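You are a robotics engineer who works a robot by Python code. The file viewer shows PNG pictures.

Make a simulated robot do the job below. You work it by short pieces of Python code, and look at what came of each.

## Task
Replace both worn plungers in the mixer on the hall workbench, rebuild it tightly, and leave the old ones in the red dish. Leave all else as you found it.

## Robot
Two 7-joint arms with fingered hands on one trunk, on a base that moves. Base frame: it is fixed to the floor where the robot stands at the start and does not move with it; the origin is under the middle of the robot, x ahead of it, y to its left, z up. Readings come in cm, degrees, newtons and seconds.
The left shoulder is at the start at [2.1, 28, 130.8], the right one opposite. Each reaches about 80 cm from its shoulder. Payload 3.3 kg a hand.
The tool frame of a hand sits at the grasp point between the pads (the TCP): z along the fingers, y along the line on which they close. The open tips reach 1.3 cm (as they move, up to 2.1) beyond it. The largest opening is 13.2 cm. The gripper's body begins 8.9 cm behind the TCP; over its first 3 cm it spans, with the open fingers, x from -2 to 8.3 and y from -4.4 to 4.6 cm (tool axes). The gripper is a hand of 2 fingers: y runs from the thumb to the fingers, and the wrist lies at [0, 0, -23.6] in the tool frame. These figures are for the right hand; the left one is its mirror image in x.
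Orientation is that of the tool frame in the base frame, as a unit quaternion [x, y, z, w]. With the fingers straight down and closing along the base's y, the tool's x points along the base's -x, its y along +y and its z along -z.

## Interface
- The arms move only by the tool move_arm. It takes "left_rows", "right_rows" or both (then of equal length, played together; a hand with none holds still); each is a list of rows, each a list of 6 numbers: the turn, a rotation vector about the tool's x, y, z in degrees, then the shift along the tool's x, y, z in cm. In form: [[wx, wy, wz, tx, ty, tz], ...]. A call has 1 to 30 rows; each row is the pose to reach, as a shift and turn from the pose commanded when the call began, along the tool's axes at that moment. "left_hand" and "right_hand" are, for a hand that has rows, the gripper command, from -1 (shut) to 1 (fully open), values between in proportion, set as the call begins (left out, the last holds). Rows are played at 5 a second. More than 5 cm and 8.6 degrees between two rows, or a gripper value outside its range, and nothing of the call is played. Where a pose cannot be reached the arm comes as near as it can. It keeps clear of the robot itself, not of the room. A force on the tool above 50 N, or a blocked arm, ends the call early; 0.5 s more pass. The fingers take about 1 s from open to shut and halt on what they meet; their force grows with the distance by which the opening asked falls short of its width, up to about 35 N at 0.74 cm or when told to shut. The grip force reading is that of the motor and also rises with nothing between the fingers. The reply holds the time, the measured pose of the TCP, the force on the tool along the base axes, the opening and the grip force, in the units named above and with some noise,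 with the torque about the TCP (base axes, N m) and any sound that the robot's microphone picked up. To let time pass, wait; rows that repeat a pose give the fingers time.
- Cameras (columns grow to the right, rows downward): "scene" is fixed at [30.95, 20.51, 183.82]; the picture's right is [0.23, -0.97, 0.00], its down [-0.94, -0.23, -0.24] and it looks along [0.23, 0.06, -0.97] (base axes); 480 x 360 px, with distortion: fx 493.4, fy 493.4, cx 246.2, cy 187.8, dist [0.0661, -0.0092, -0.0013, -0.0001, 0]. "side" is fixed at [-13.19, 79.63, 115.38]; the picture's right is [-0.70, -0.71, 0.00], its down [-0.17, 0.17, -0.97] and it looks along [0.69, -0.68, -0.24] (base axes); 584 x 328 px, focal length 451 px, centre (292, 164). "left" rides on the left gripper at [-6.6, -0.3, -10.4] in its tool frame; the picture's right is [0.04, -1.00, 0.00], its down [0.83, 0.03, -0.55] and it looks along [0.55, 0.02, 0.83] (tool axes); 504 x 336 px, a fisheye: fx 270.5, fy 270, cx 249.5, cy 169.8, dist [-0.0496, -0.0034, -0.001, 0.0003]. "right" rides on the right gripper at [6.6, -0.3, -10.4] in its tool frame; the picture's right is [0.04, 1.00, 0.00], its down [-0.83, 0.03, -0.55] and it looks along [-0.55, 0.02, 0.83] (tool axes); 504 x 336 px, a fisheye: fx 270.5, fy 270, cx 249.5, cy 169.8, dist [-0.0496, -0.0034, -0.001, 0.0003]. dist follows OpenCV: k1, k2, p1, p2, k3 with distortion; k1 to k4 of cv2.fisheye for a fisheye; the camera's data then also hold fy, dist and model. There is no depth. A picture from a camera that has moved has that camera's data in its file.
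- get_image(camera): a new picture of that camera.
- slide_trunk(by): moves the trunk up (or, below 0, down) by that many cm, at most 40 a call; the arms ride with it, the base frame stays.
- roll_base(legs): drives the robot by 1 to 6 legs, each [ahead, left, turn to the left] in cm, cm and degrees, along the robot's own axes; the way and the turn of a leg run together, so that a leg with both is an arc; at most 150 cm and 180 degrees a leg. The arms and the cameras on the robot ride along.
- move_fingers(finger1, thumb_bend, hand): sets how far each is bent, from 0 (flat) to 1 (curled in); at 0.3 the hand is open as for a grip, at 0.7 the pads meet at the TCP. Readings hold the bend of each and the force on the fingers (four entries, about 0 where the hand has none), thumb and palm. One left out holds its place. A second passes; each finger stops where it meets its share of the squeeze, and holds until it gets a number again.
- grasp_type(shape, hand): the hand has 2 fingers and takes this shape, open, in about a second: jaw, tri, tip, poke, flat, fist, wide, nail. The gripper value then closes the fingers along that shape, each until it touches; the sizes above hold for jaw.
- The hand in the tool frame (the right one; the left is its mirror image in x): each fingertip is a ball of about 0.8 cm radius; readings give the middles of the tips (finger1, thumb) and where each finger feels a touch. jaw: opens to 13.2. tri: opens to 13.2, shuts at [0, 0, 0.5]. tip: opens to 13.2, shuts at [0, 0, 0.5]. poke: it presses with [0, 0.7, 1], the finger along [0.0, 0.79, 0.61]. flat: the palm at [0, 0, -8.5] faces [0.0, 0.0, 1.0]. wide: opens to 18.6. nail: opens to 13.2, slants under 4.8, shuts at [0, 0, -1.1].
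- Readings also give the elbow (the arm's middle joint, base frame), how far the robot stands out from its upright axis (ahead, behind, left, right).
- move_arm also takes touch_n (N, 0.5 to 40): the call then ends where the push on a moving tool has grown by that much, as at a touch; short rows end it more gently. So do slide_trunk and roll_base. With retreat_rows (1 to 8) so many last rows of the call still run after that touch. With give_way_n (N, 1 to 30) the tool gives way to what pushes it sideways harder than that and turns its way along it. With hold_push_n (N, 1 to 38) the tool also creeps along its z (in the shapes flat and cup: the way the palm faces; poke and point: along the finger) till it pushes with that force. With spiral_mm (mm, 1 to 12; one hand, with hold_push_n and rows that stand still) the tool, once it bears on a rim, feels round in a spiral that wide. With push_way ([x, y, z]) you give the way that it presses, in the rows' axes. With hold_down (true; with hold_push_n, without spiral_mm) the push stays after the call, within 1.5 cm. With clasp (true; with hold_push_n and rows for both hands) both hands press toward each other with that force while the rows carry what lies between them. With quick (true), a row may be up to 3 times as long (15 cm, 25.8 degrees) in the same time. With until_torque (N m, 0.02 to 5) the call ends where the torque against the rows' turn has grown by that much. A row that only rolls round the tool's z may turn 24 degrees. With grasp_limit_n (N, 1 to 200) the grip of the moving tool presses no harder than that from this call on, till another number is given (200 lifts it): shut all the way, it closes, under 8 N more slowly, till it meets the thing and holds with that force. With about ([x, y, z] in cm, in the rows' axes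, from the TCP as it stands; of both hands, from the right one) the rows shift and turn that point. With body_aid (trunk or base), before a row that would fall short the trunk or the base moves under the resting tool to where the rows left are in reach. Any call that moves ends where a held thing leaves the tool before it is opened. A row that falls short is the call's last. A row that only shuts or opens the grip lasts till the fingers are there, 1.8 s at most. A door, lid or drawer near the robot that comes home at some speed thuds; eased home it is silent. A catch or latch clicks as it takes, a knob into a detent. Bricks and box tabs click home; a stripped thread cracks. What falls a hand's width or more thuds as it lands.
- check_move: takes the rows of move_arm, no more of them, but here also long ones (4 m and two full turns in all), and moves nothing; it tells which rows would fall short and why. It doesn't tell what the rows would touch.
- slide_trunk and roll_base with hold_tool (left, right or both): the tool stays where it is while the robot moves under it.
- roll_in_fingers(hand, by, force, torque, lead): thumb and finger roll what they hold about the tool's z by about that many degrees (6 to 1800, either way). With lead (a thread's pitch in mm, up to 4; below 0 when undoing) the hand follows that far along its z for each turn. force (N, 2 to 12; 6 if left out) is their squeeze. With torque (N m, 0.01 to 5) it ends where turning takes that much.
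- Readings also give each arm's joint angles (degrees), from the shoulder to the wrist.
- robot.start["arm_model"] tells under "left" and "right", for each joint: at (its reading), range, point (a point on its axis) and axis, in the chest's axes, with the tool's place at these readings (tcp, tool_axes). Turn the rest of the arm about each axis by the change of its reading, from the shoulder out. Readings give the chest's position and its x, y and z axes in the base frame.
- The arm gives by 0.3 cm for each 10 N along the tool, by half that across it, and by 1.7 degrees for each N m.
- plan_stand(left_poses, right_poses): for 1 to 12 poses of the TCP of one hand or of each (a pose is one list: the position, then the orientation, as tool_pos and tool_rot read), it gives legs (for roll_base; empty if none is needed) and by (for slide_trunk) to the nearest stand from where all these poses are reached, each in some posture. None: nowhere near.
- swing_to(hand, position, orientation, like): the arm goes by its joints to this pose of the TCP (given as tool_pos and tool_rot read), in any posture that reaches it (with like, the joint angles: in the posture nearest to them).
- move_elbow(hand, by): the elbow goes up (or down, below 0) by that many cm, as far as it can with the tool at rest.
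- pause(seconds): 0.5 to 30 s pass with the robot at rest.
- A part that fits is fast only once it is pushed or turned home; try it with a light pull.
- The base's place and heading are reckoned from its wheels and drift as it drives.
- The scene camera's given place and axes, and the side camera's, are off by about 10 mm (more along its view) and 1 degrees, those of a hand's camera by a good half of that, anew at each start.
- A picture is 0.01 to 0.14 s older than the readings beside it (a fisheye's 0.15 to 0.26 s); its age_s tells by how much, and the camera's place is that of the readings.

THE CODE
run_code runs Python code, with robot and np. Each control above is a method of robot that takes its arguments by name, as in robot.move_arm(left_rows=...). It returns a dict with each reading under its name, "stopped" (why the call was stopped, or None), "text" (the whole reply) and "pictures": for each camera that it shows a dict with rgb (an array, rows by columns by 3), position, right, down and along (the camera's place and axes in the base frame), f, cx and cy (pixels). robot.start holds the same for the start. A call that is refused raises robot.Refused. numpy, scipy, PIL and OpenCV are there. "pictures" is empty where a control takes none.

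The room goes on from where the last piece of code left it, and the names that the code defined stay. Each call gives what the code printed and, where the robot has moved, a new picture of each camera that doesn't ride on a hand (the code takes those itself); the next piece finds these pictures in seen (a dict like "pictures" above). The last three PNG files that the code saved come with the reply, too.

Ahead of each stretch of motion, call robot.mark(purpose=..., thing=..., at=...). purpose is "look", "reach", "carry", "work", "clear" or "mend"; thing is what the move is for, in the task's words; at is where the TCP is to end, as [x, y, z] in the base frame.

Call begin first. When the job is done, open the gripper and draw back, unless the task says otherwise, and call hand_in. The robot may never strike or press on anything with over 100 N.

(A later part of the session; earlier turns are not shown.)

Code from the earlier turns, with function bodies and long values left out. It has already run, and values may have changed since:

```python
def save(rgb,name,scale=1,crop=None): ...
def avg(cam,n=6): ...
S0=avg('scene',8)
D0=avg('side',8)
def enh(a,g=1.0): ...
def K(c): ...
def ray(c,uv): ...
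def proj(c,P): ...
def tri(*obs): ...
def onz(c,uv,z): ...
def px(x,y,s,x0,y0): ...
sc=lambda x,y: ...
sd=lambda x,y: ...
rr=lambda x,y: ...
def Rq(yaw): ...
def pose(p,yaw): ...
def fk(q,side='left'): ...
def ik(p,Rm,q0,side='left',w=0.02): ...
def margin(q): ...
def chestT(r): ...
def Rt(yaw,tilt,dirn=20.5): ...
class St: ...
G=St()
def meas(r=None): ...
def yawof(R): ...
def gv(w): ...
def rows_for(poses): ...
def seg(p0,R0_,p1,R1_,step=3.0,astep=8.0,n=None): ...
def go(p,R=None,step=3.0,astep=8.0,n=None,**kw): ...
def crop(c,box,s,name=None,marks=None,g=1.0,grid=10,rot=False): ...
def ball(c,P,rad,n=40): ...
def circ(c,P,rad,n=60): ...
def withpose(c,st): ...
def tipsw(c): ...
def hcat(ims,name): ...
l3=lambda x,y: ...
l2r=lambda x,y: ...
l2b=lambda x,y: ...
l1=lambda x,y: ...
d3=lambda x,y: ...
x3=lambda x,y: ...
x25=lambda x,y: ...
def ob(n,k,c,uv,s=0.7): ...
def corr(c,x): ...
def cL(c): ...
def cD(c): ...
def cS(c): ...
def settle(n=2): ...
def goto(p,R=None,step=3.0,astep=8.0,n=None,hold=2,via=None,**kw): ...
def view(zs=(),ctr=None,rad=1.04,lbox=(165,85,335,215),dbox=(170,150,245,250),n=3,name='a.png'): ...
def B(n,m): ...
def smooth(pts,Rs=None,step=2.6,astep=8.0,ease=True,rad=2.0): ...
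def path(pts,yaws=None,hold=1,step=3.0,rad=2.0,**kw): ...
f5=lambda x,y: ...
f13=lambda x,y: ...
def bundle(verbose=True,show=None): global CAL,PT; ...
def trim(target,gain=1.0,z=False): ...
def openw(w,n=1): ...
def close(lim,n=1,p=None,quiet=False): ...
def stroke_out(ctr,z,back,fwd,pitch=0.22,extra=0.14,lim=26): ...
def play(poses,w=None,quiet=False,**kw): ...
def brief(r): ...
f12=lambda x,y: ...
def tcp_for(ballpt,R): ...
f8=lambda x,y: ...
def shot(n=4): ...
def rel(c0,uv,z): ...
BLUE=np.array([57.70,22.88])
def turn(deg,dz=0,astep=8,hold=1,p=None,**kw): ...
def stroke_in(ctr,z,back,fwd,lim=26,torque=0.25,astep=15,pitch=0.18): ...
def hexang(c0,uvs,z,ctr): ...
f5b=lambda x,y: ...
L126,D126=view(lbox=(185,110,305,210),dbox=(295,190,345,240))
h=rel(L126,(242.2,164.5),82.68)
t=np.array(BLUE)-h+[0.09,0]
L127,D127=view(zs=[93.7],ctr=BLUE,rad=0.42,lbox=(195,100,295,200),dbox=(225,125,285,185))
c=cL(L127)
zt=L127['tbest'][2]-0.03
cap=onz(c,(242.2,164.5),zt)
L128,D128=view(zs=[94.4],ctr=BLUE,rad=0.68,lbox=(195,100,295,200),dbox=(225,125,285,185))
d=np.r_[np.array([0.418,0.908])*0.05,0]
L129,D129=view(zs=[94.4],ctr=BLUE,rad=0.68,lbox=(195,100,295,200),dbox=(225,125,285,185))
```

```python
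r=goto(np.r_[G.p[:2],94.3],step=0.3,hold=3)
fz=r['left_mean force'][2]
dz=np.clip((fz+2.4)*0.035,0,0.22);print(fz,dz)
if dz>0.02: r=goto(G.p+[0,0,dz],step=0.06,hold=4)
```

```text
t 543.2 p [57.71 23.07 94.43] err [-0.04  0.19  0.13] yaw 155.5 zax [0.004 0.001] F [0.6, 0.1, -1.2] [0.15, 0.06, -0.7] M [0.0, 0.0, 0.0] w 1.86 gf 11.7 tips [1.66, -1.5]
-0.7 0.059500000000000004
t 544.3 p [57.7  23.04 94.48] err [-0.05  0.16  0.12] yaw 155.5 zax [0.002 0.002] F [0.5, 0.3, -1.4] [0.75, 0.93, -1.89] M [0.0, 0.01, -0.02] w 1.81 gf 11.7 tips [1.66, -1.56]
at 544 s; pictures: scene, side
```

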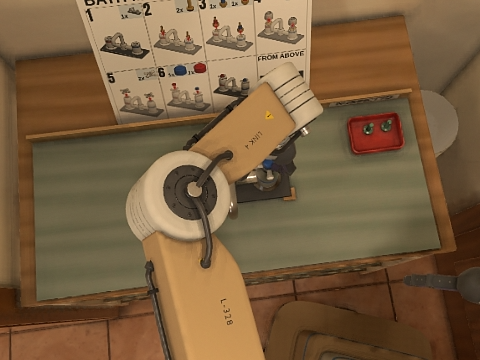

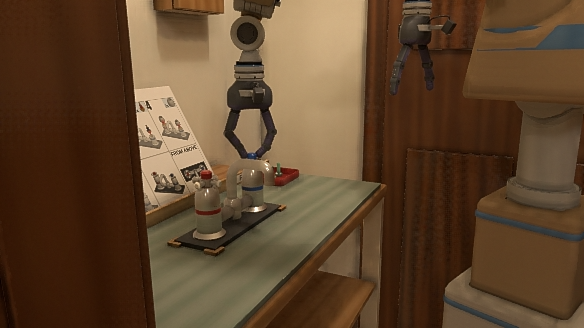

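```python
robot.mark(purpose="clear",thing="mixer",at=[37,33,108])
openw(4.0,n=3)
r=goto([*G.p[:2],97.0],step=1.4,hold=0)
ps=smooth([G.p,[*G.p[:2],104],[37,33,108]],None,step=3.2,rad=3.5)
r=play(ps+[ps[-1]],left_hand=1.0)
D130=avg('side',4);S130=avg('scene',4)
hcat([crop(cD(D0),(160,135,320,265),5,None,[],g=1.4),crop(cD(D130),(160,135,320,265),5,None,[],g=1.4)],'a.png')
hcat([crop(cD(D0),(185,140,275,220),10,None,[],g=1.4),crop(cD(D130),(185,140,275,220),10,None,[],g=1.4)],'b.png')
from PIL import Image
def big(p,box,s): return Image.fromarray(np.clip(p['rgb'],0,255).astype('uint8')).crop(box).resize(((box[2]-box[0])*s,(box[3]-box[1])*s),Image.BICUBIC)
A=big(S0,(20,60,470,300),3);Bb=big(S130,(20,60,470,300),3)
im=Image.new('RGB',(A.width,A.height*2));im.paste(A,(0,0));im.paste(Bb,(0,A.height));im.save('c.png')
```

```text
t 546.5 p [57.72 22.76 97.27] err [-0.03 -0.12  0.27] yaw 155.5 zax [0.004 0.001] F [0.5, 0.0, -0.5]  M [-0.02, 0.04, -0.02] w 3.91 gf 0.1 tips [2.82, -2.84]
t 548.8 p [ 39.27  31.53 107.68] err [ 2.27 -1.47 -0.32] yaw 155.4 zax [0.006 0.001] F [-0.6, 1.0, 0.6]  M [0.02, 0.02, -0.03] w 13.07 gf 0.1 tips [7.29, -7.46]
at 549 s; pictures: scene, side, a.png, b.png, c.png
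```

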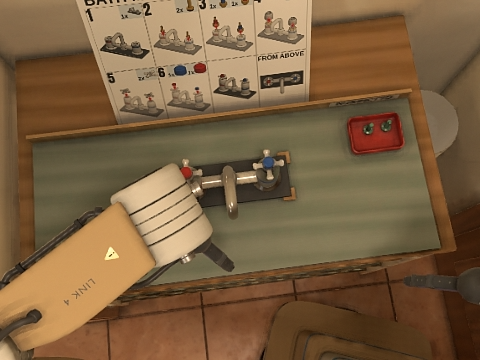

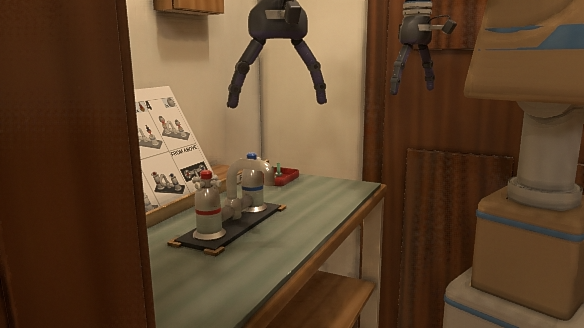

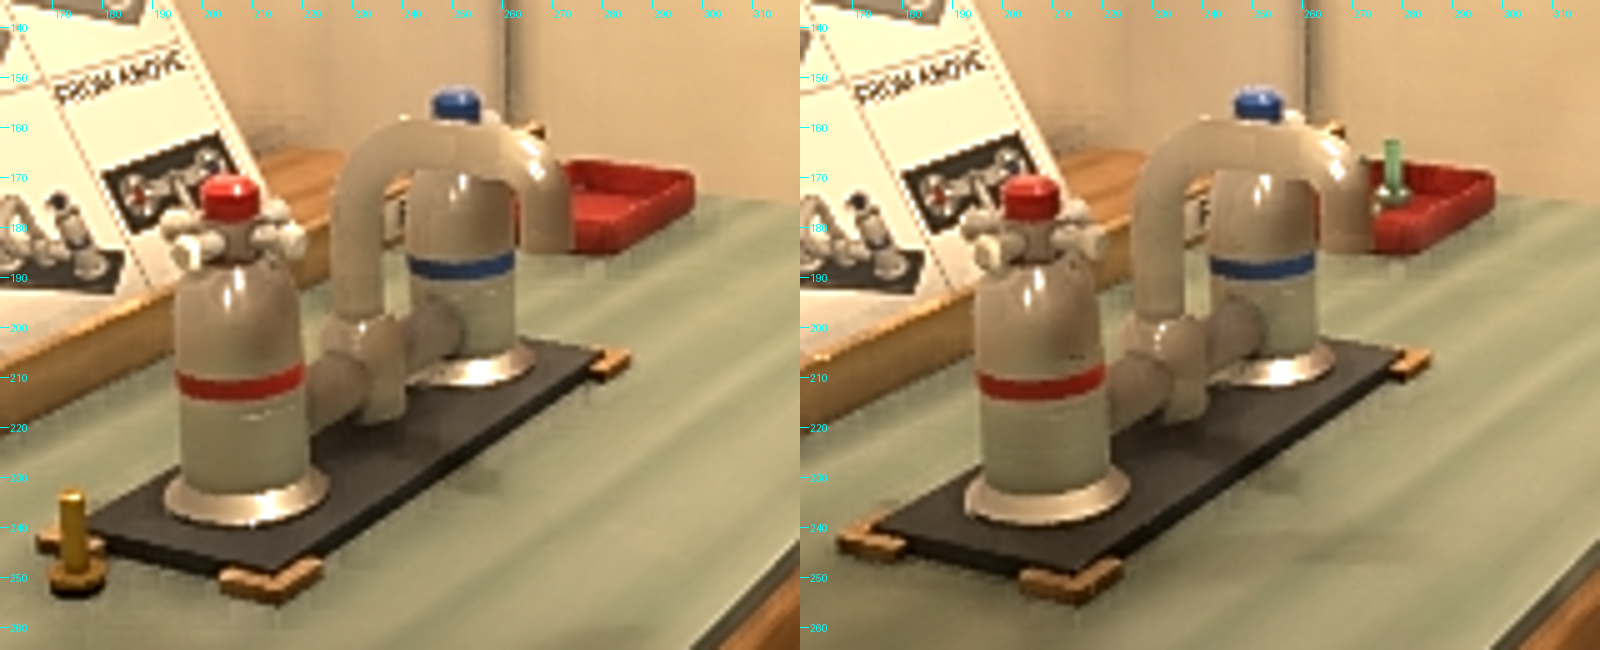

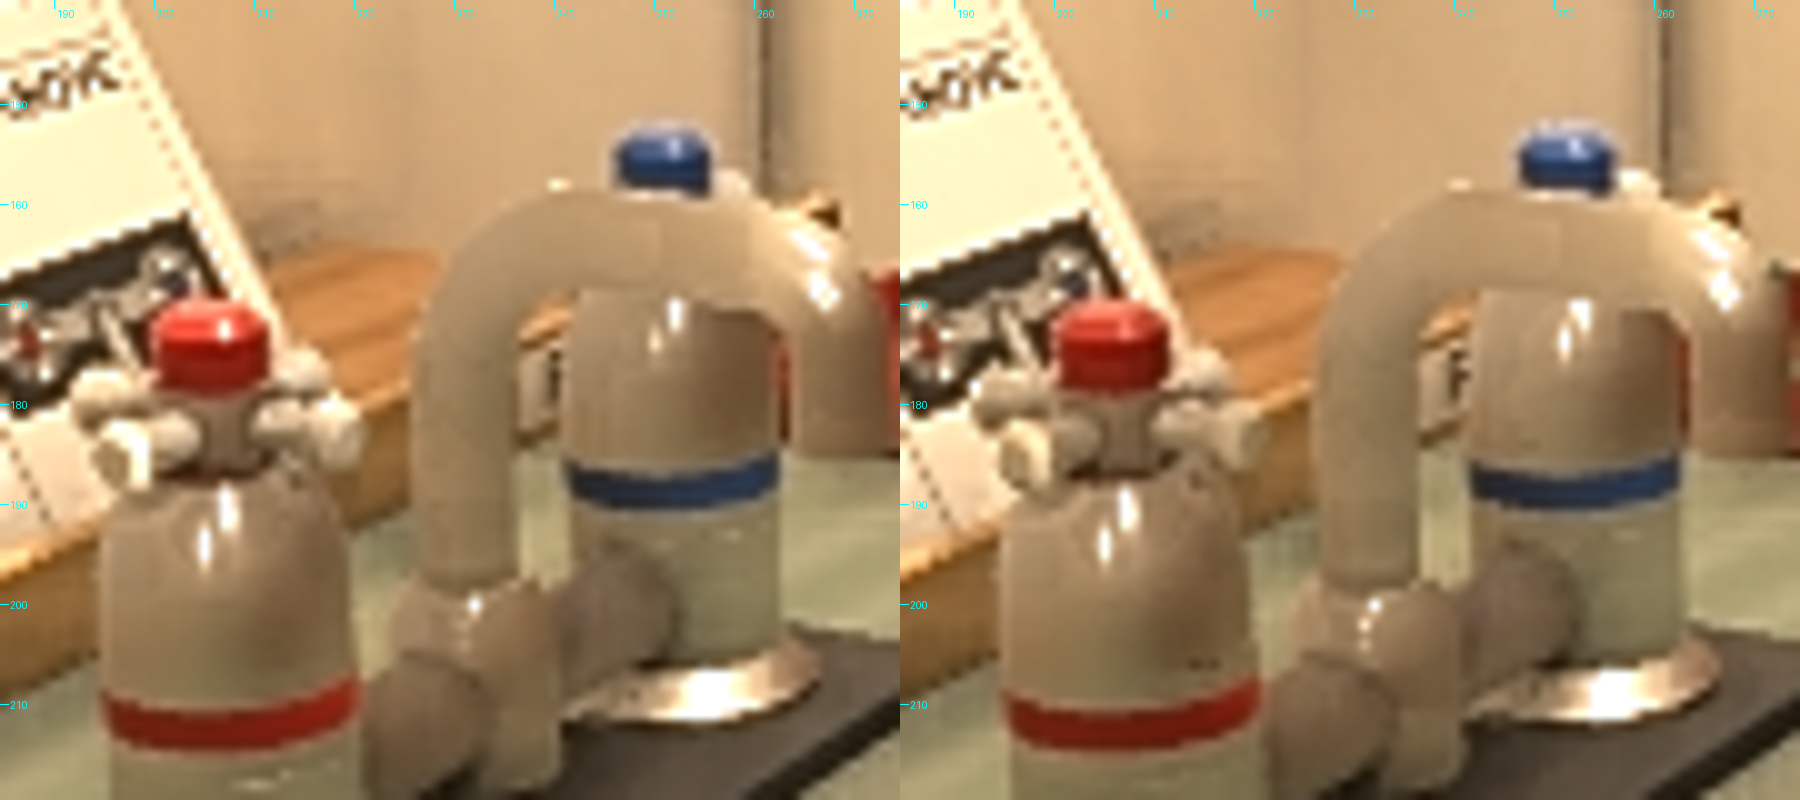

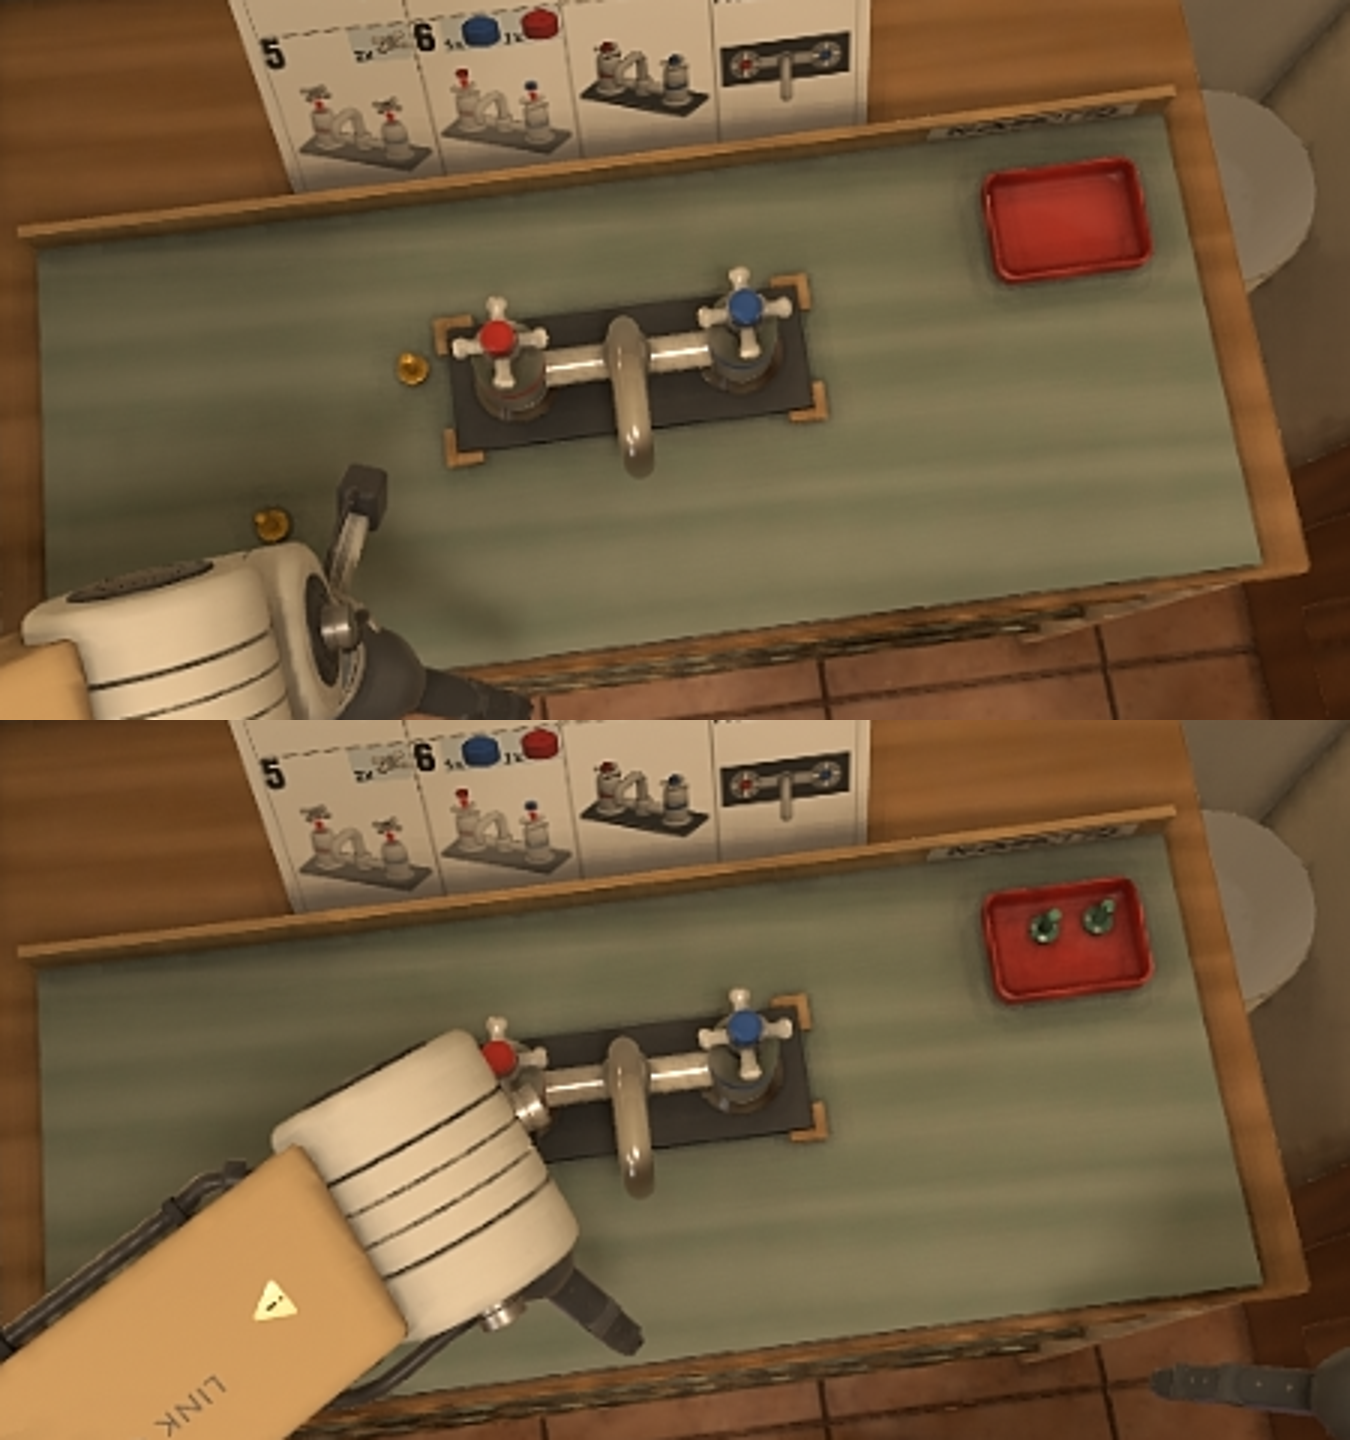

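Request:
hand_in()

```text
Handed in.
```

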